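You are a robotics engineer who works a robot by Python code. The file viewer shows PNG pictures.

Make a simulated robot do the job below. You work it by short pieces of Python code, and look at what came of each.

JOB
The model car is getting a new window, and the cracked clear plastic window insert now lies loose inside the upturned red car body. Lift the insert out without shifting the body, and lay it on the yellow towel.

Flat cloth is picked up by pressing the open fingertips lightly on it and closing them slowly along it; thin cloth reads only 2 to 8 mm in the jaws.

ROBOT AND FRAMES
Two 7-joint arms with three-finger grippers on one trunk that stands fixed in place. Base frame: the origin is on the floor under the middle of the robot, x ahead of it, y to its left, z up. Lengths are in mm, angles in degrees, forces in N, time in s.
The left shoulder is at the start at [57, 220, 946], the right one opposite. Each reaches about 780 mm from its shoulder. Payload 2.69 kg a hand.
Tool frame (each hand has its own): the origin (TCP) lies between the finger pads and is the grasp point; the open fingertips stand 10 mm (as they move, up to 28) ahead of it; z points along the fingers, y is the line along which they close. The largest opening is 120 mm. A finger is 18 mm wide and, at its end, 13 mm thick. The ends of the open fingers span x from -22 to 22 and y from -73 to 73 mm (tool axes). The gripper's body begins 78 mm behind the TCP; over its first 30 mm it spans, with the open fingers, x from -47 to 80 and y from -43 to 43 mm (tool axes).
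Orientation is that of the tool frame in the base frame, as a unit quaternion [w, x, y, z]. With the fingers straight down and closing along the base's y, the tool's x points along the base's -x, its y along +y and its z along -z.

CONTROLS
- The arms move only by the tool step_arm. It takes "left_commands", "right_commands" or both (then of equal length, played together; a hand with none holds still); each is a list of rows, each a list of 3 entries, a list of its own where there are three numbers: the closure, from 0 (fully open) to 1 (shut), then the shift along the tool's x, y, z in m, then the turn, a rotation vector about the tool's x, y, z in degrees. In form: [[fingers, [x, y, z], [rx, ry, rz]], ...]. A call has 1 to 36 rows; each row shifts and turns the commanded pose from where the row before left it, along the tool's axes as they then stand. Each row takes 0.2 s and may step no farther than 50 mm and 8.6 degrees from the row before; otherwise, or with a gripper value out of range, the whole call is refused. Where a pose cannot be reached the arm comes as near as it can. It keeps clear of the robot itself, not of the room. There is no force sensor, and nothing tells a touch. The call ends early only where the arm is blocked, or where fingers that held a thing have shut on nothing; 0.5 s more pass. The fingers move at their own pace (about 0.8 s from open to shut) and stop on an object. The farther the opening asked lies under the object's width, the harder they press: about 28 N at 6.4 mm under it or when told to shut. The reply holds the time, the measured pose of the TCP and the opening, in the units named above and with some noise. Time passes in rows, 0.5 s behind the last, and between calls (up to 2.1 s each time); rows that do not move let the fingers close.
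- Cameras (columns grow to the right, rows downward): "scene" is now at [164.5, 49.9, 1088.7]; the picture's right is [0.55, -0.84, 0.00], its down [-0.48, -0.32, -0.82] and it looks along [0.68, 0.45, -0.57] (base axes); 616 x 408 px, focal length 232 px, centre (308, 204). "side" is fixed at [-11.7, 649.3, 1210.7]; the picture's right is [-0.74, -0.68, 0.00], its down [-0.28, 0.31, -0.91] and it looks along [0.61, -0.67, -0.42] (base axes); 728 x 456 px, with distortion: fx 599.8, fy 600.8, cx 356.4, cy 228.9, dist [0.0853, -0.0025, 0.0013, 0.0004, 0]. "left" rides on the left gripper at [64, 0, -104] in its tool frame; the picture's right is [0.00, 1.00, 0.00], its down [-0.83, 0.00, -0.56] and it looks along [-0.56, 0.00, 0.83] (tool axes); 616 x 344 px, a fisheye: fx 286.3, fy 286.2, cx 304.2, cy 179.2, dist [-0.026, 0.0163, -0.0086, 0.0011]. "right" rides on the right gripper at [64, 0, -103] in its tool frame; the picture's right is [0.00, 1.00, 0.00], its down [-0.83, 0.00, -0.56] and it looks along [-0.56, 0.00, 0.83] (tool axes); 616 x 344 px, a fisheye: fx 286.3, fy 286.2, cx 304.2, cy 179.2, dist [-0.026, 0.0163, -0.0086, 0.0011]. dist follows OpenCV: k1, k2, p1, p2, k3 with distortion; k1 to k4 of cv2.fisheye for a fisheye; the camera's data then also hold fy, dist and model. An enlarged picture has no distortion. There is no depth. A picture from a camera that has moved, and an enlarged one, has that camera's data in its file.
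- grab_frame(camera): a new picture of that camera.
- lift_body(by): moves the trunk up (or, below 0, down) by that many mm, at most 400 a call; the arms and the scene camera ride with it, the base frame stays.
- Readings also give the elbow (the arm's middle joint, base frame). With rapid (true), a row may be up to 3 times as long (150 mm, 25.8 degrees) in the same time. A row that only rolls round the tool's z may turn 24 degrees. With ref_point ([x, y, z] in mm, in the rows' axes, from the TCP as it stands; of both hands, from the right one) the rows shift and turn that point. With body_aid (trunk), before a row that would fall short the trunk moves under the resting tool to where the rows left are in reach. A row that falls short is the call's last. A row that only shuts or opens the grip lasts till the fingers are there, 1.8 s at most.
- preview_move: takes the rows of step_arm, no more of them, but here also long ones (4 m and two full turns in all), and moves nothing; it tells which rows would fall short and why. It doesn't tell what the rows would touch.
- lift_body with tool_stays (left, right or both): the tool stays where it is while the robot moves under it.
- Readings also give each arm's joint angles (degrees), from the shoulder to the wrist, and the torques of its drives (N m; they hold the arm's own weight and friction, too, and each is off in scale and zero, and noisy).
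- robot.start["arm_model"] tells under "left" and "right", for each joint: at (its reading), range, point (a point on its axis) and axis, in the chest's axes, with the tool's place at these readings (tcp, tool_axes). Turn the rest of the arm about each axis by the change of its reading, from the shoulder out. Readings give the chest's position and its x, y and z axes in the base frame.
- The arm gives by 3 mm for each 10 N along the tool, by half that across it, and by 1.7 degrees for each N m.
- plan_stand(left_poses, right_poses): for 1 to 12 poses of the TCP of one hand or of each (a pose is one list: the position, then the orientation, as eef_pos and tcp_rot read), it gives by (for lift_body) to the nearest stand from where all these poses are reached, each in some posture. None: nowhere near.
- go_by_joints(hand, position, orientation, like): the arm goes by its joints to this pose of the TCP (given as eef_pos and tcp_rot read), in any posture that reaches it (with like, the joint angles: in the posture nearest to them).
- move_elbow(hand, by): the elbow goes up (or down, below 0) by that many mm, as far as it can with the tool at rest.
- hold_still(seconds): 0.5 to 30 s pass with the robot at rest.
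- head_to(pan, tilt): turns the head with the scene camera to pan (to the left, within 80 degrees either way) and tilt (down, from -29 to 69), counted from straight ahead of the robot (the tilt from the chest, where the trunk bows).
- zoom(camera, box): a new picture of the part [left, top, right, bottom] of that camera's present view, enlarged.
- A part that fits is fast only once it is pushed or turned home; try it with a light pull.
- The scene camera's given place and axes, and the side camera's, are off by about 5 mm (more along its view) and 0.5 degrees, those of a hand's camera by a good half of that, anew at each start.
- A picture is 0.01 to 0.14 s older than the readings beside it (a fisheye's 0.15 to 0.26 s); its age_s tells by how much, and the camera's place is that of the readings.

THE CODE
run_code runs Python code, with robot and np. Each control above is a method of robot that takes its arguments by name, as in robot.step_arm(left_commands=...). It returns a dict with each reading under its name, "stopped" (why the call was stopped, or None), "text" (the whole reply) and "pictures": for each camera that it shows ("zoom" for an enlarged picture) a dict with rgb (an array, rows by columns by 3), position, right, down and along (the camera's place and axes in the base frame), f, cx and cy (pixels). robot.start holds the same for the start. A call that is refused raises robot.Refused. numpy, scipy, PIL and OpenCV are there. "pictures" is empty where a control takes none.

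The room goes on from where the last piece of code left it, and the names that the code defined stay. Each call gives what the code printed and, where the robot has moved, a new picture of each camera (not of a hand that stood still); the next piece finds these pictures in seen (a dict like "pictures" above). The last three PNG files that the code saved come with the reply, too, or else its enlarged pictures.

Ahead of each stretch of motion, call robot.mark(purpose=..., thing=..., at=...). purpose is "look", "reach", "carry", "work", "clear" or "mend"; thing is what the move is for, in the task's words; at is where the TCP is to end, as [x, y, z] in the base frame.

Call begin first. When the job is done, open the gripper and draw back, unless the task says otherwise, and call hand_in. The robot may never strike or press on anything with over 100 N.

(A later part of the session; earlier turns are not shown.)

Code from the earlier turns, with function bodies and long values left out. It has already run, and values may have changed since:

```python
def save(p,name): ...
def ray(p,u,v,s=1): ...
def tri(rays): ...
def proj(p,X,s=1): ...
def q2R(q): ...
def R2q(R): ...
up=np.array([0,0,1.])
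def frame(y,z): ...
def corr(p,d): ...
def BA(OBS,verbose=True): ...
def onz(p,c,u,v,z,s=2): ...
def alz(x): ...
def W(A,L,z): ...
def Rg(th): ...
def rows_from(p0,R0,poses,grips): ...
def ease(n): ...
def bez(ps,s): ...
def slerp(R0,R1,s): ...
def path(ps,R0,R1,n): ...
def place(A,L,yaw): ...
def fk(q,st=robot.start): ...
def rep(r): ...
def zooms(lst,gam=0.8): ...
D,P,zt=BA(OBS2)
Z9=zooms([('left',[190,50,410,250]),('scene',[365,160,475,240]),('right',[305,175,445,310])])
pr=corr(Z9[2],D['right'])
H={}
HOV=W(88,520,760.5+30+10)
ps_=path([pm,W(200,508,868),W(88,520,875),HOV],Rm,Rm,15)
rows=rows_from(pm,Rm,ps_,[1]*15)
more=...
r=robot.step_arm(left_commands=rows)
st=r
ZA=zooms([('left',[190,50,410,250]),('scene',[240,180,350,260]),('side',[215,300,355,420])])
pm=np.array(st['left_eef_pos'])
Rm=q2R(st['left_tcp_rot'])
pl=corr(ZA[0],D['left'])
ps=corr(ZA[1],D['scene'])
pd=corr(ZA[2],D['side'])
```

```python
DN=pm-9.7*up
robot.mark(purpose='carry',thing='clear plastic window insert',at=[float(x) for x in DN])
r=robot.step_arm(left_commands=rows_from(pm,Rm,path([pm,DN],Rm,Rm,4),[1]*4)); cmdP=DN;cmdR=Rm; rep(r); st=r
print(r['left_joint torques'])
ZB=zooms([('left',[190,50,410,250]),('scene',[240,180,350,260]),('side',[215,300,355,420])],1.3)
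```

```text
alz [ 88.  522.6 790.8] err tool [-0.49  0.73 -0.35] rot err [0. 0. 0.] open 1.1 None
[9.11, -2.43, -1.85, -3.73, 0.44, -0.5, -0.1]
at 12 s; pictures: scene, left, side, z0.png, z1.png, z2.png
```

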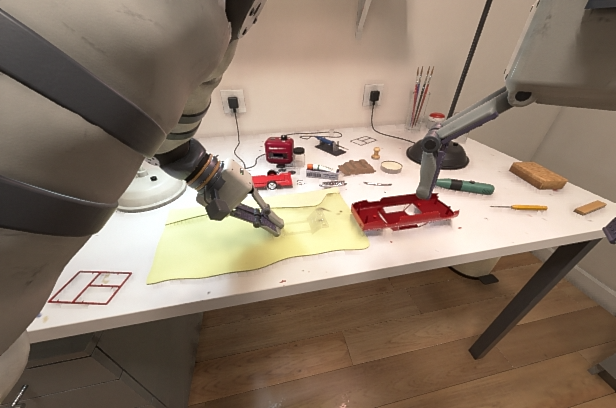

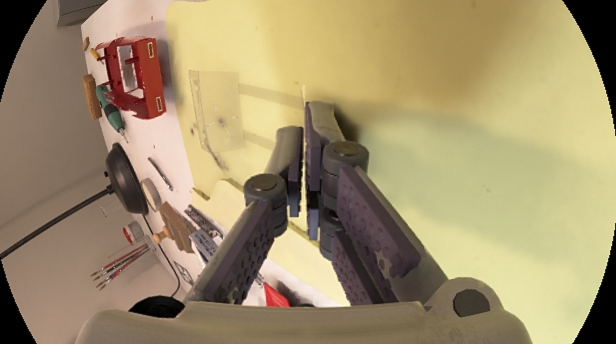

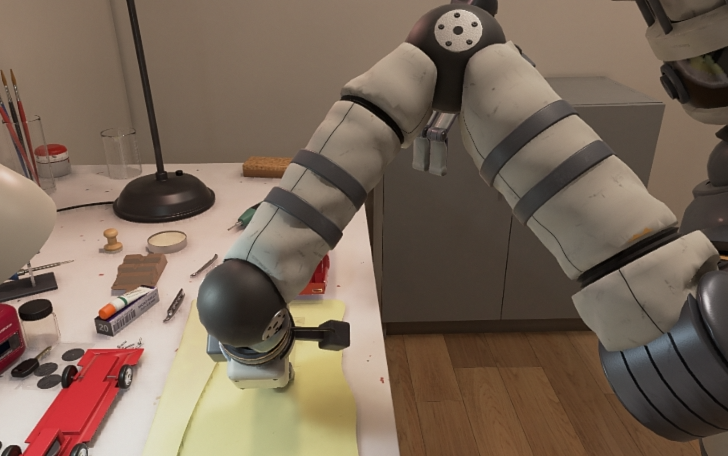

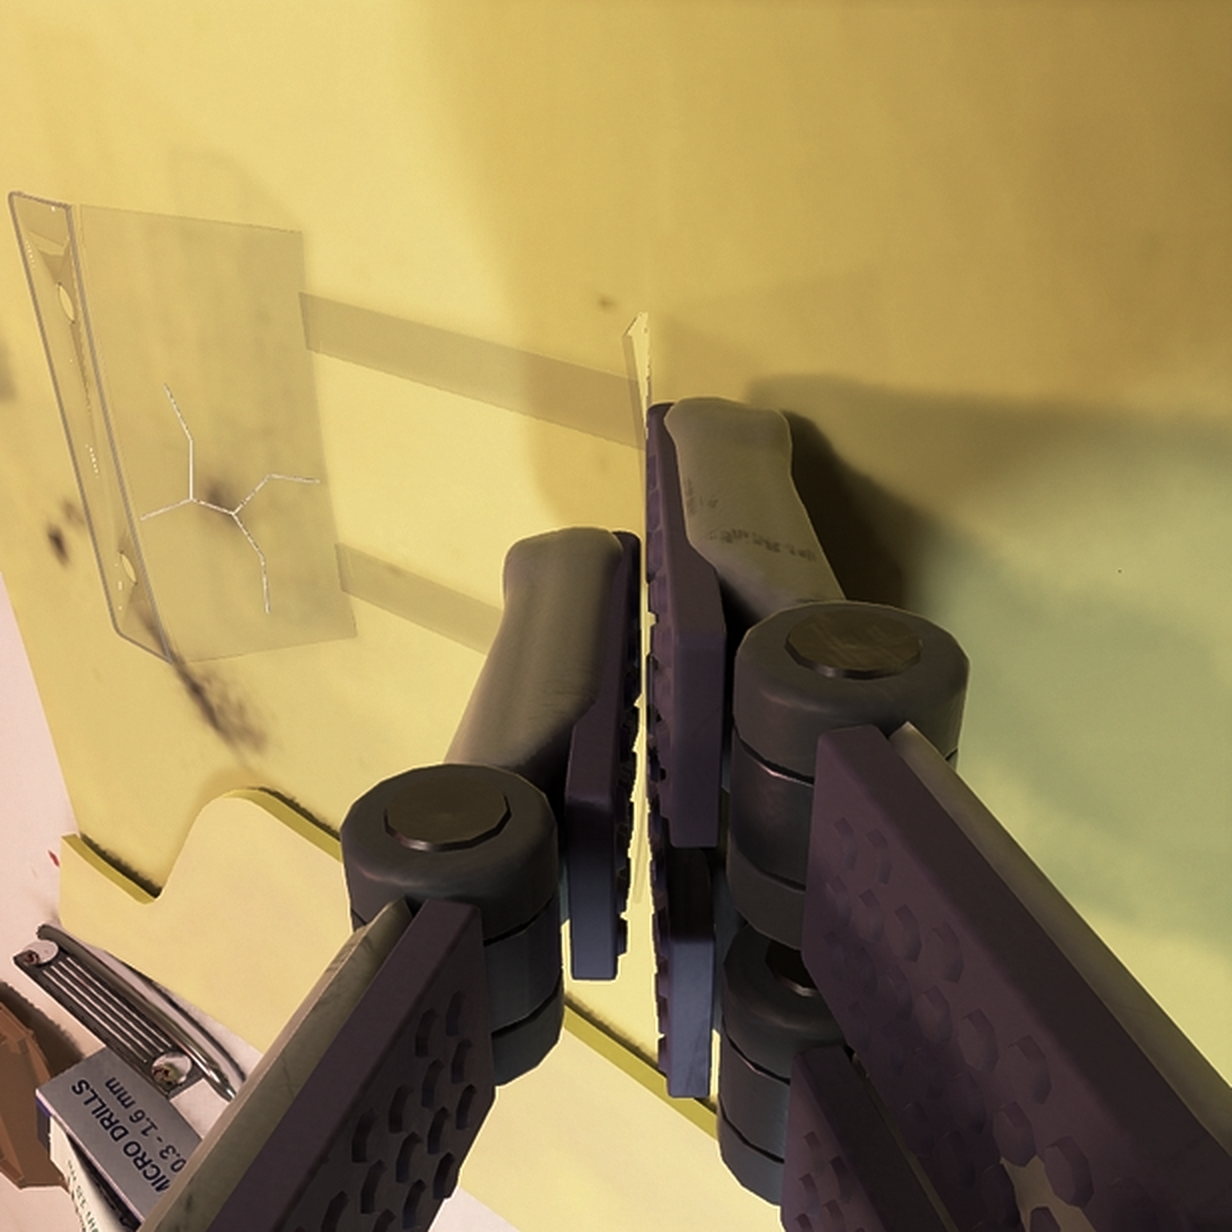

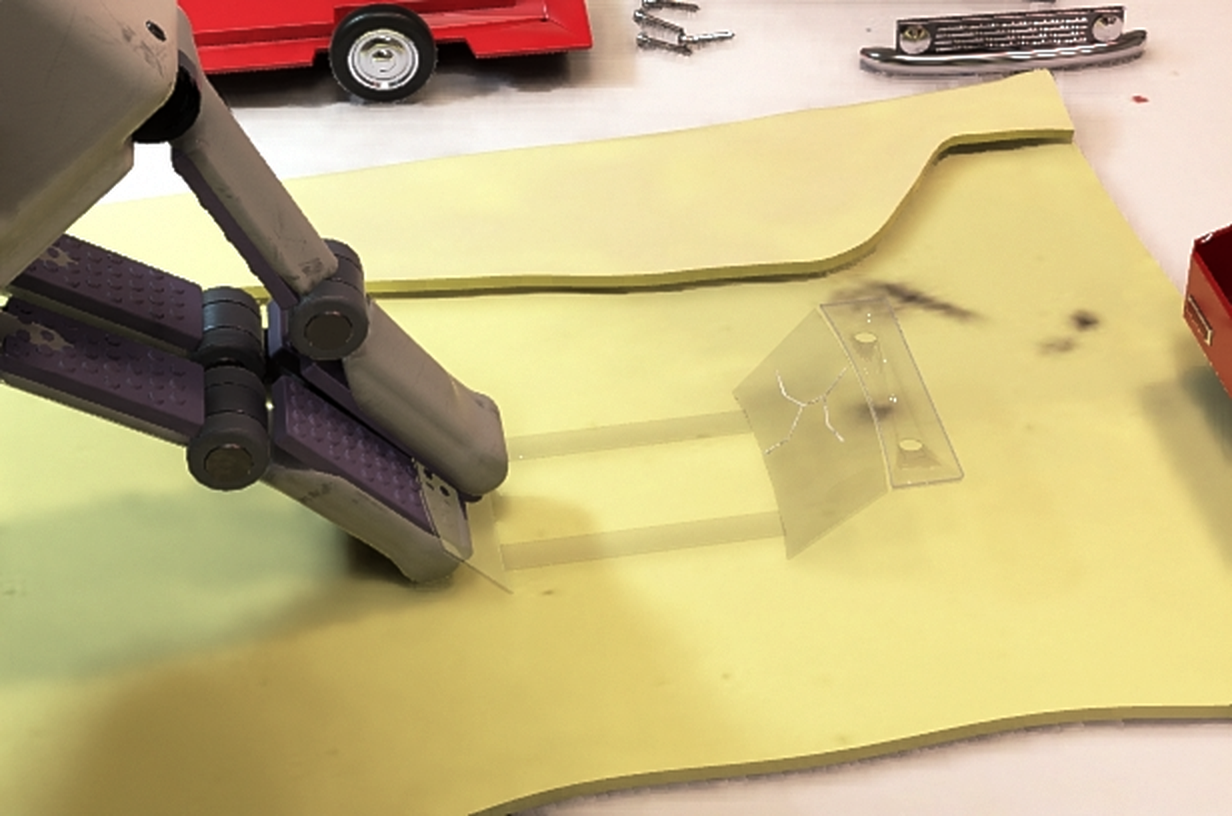

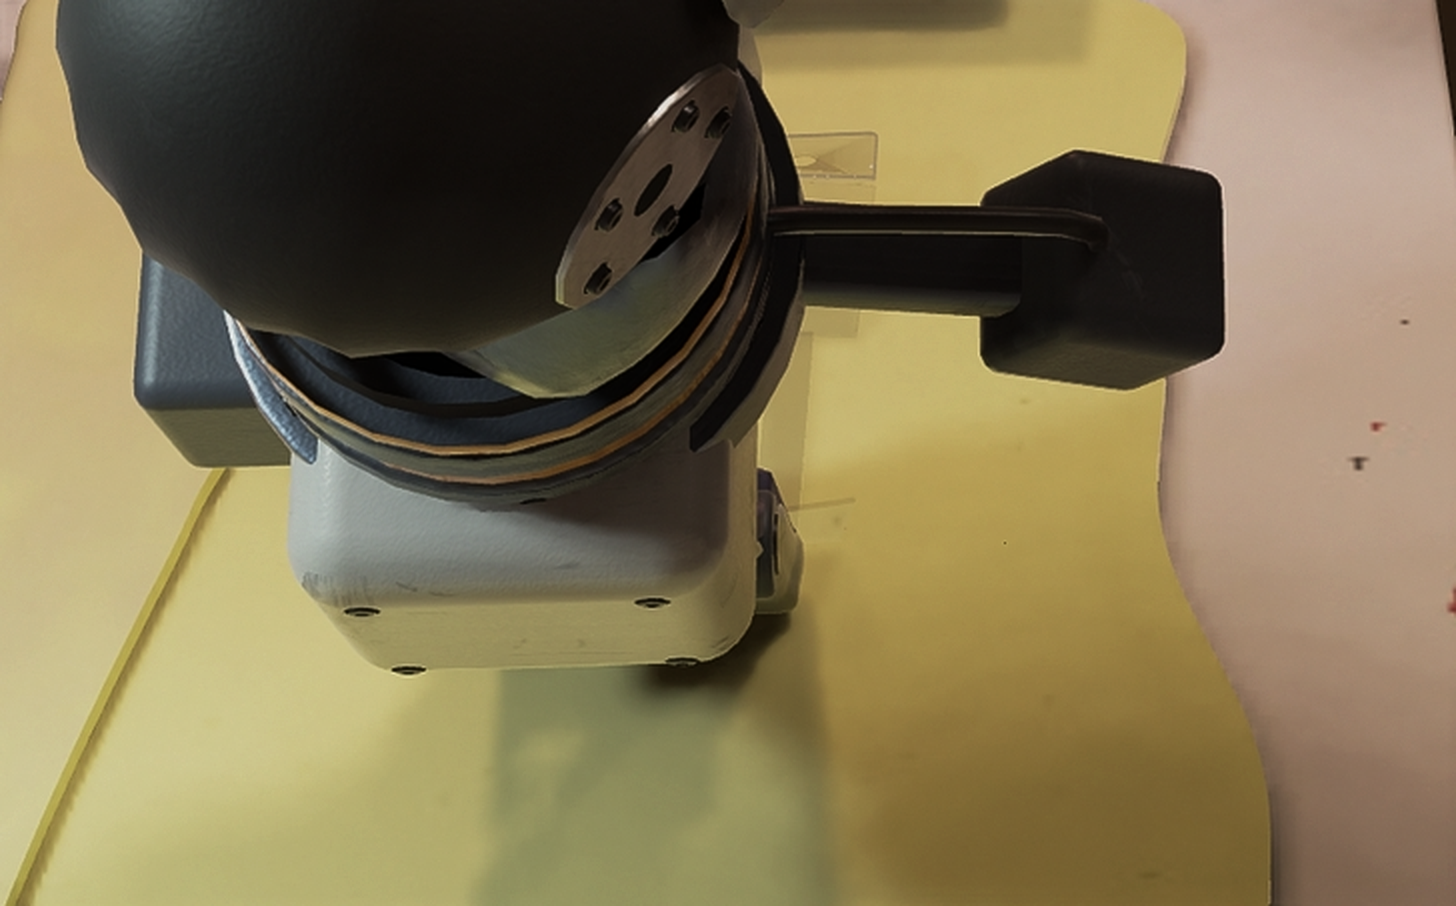

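```python
pm=np.array(st['left_eef_pos']);Rm=q2R(st['left_tcp_rot'])
zt_=Rm[:,2]
back=[3,10,20,32,42,49,53,55,55,55]; rise=[0,0,0,3,12,27,45,60,69,72]
grip=[.95,.95,.92,.85,.7,.5,.3,.1,0,0]
ps_=[(pm-b*zt_+h*up,Rm) for b,h in zip(back,rise)]
rows=[[0.95,[0,0,0],[0,0,0]]]+rows_from(pm,Rm,ps_,grip)
t=robot.preview_move(left_commands=rows)['text'];print(t)
if 'every row' in t:
    robot.mark(purpose='clear',thing='clear plastic window insert',at=[float(x) for x in ps_[-1][0]])
    r=robot.step_arm(left_commands=rows[:1]); rep(r)
    if r['left_opening']>4.5 and not r['stopped']:
        r=robot.step_arm(left_commands=rows[1:]); cmdP=ps_[-1][0]; rep(r)
    st=r
ZC=zooms([('scene',[240,180,350,260]),('scene',[340,175,470,255]),('side',[215,300,355,420])],1.2)
```

```text
every row is in reach
alz [ 88.2 522.9 790.7] err tool [-0.78  0.68 -0.18] rot err [-0.15 -0.35 -0.1 ] open 5.3 None
alz [ 52.2 522.  904.9] err tool [ 0.98  0.52 -0.29] rot err [ 0.33 -0.59 -0.21] open 120.0 None
at 16 s; pictures: scene, left, side, z0.png, z1.png, z2.png
```

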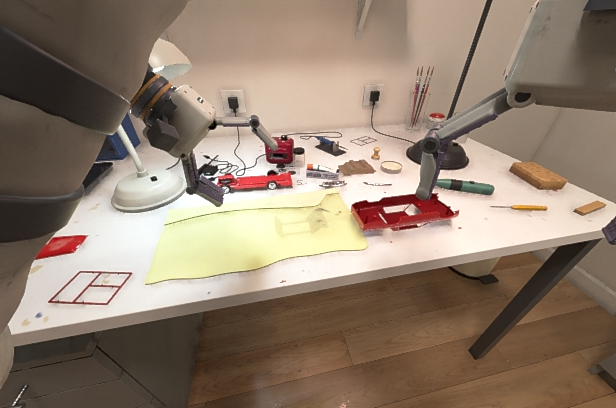

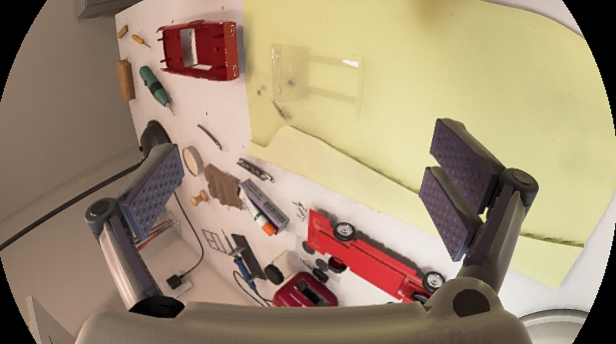

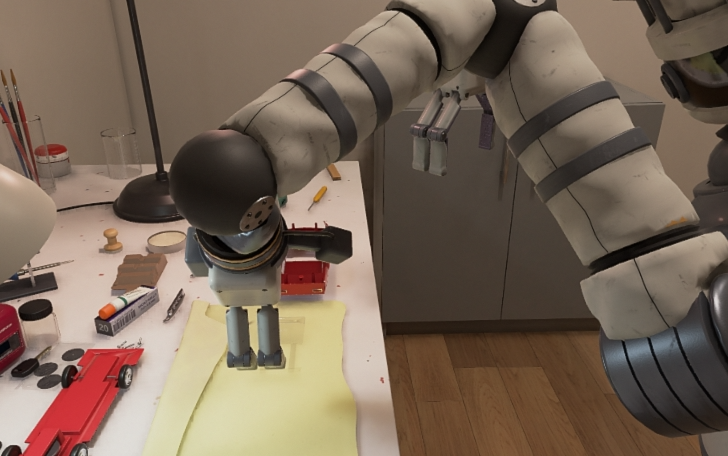

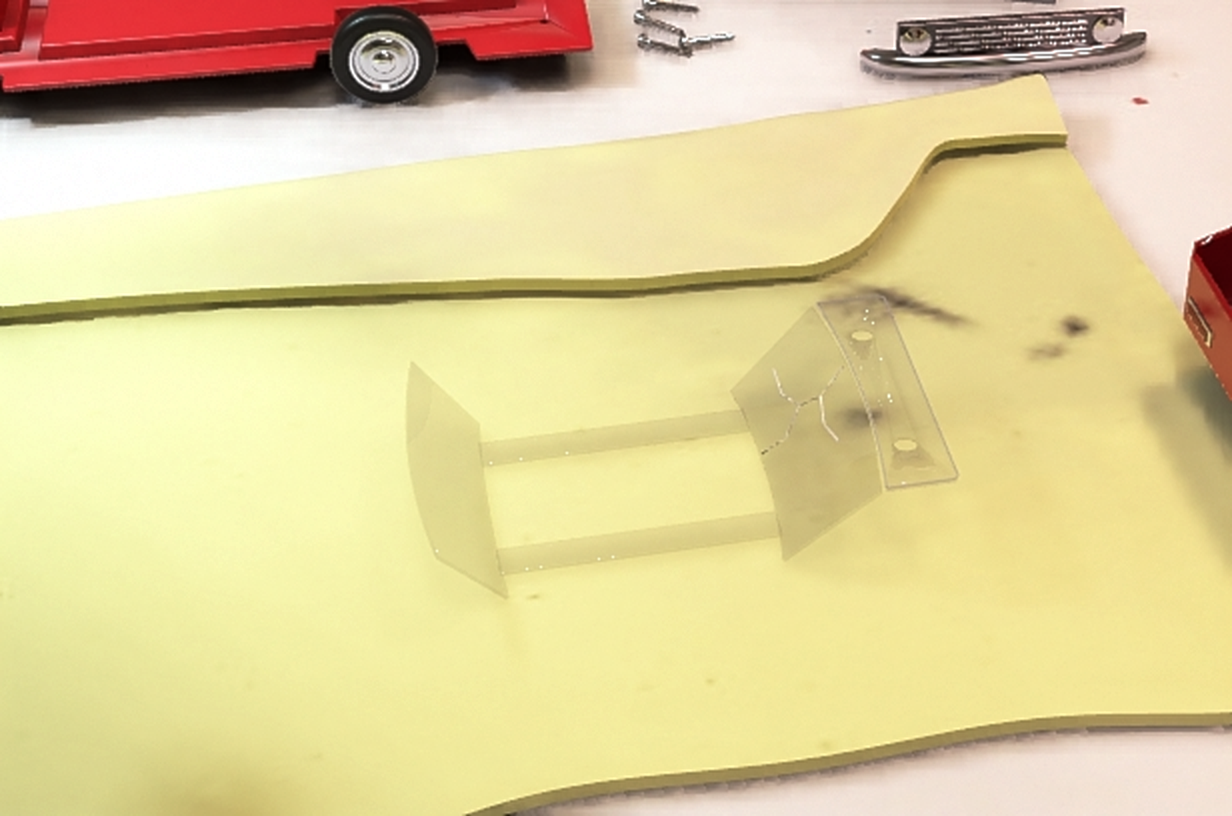

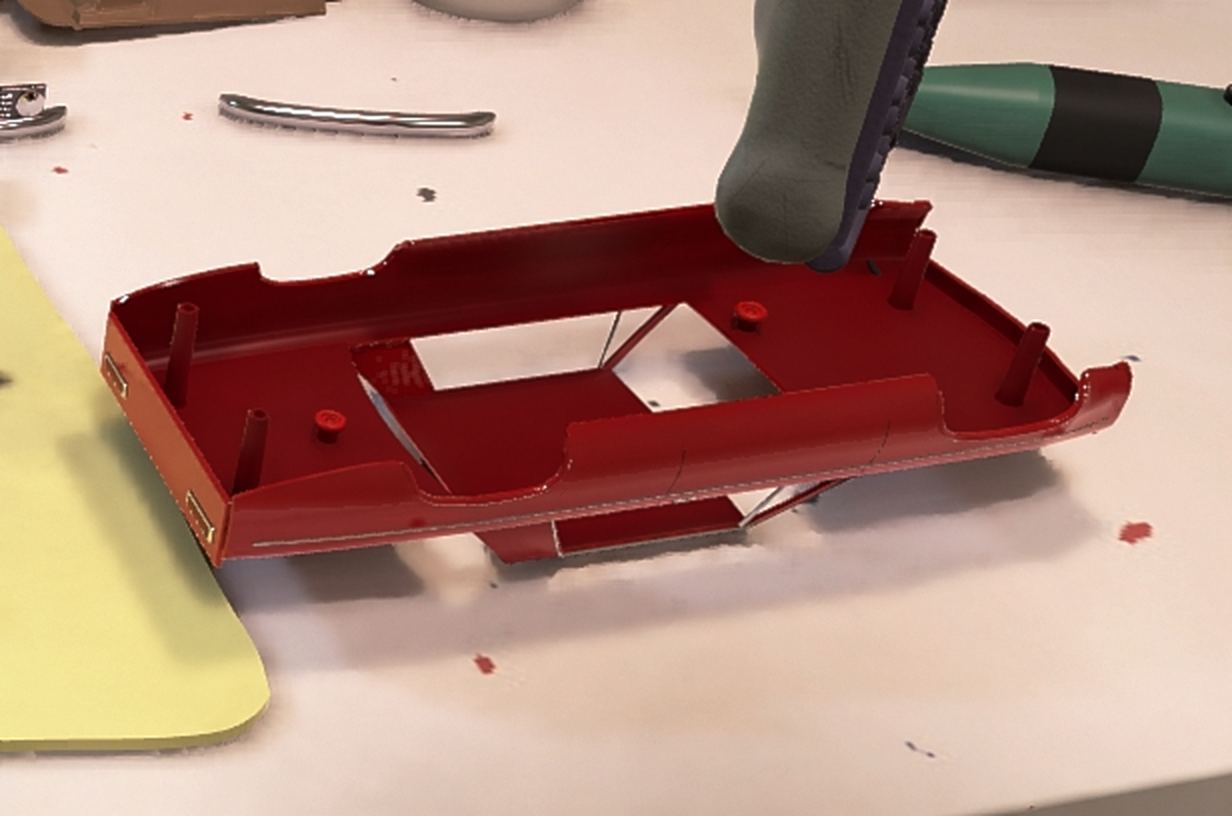

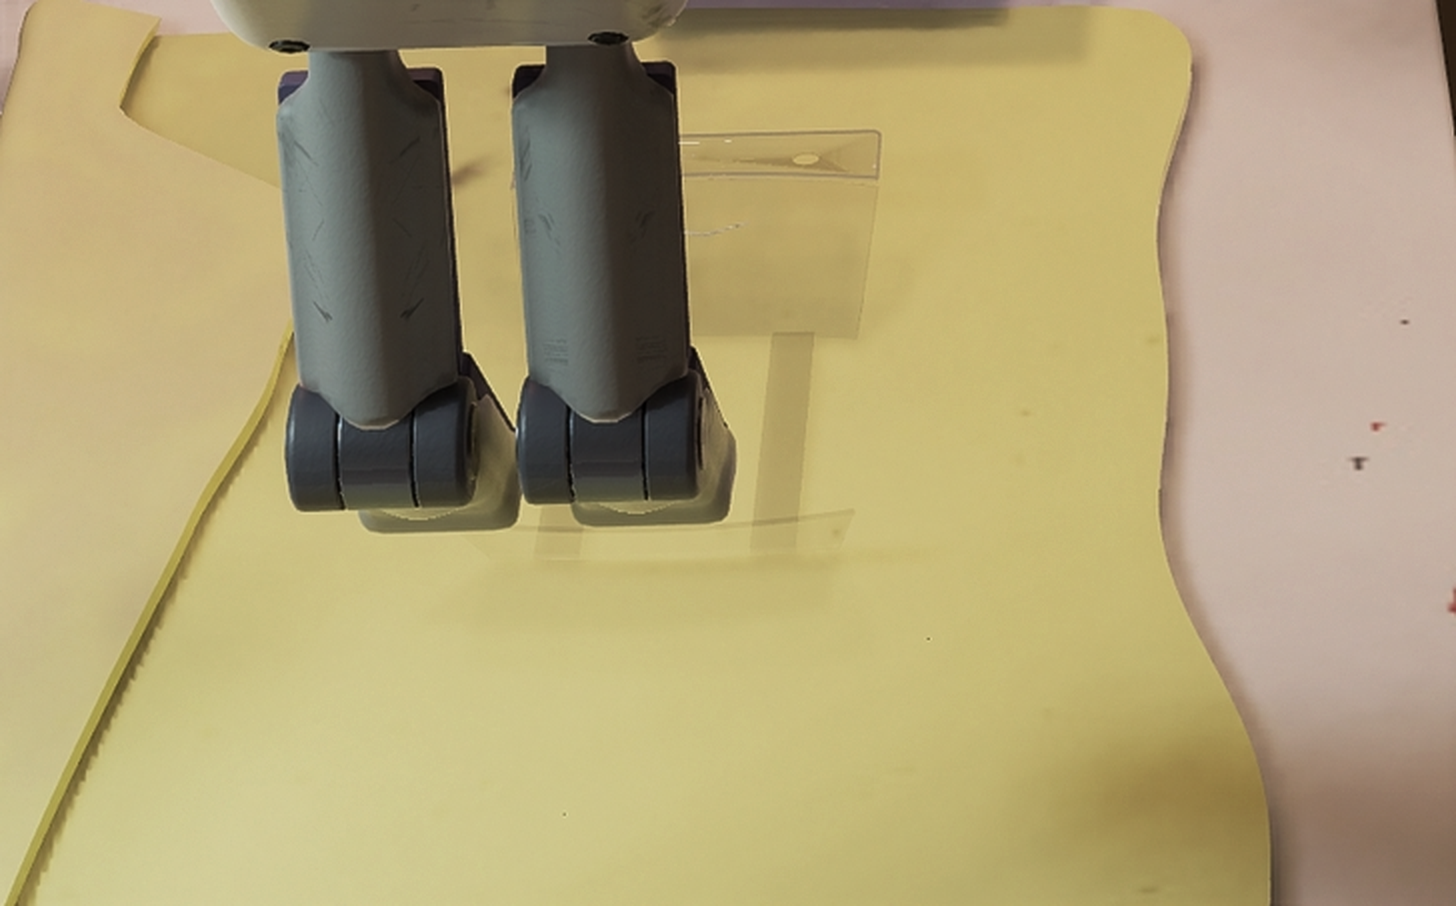

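Request:
hand_in()

```text
Handed in.
```

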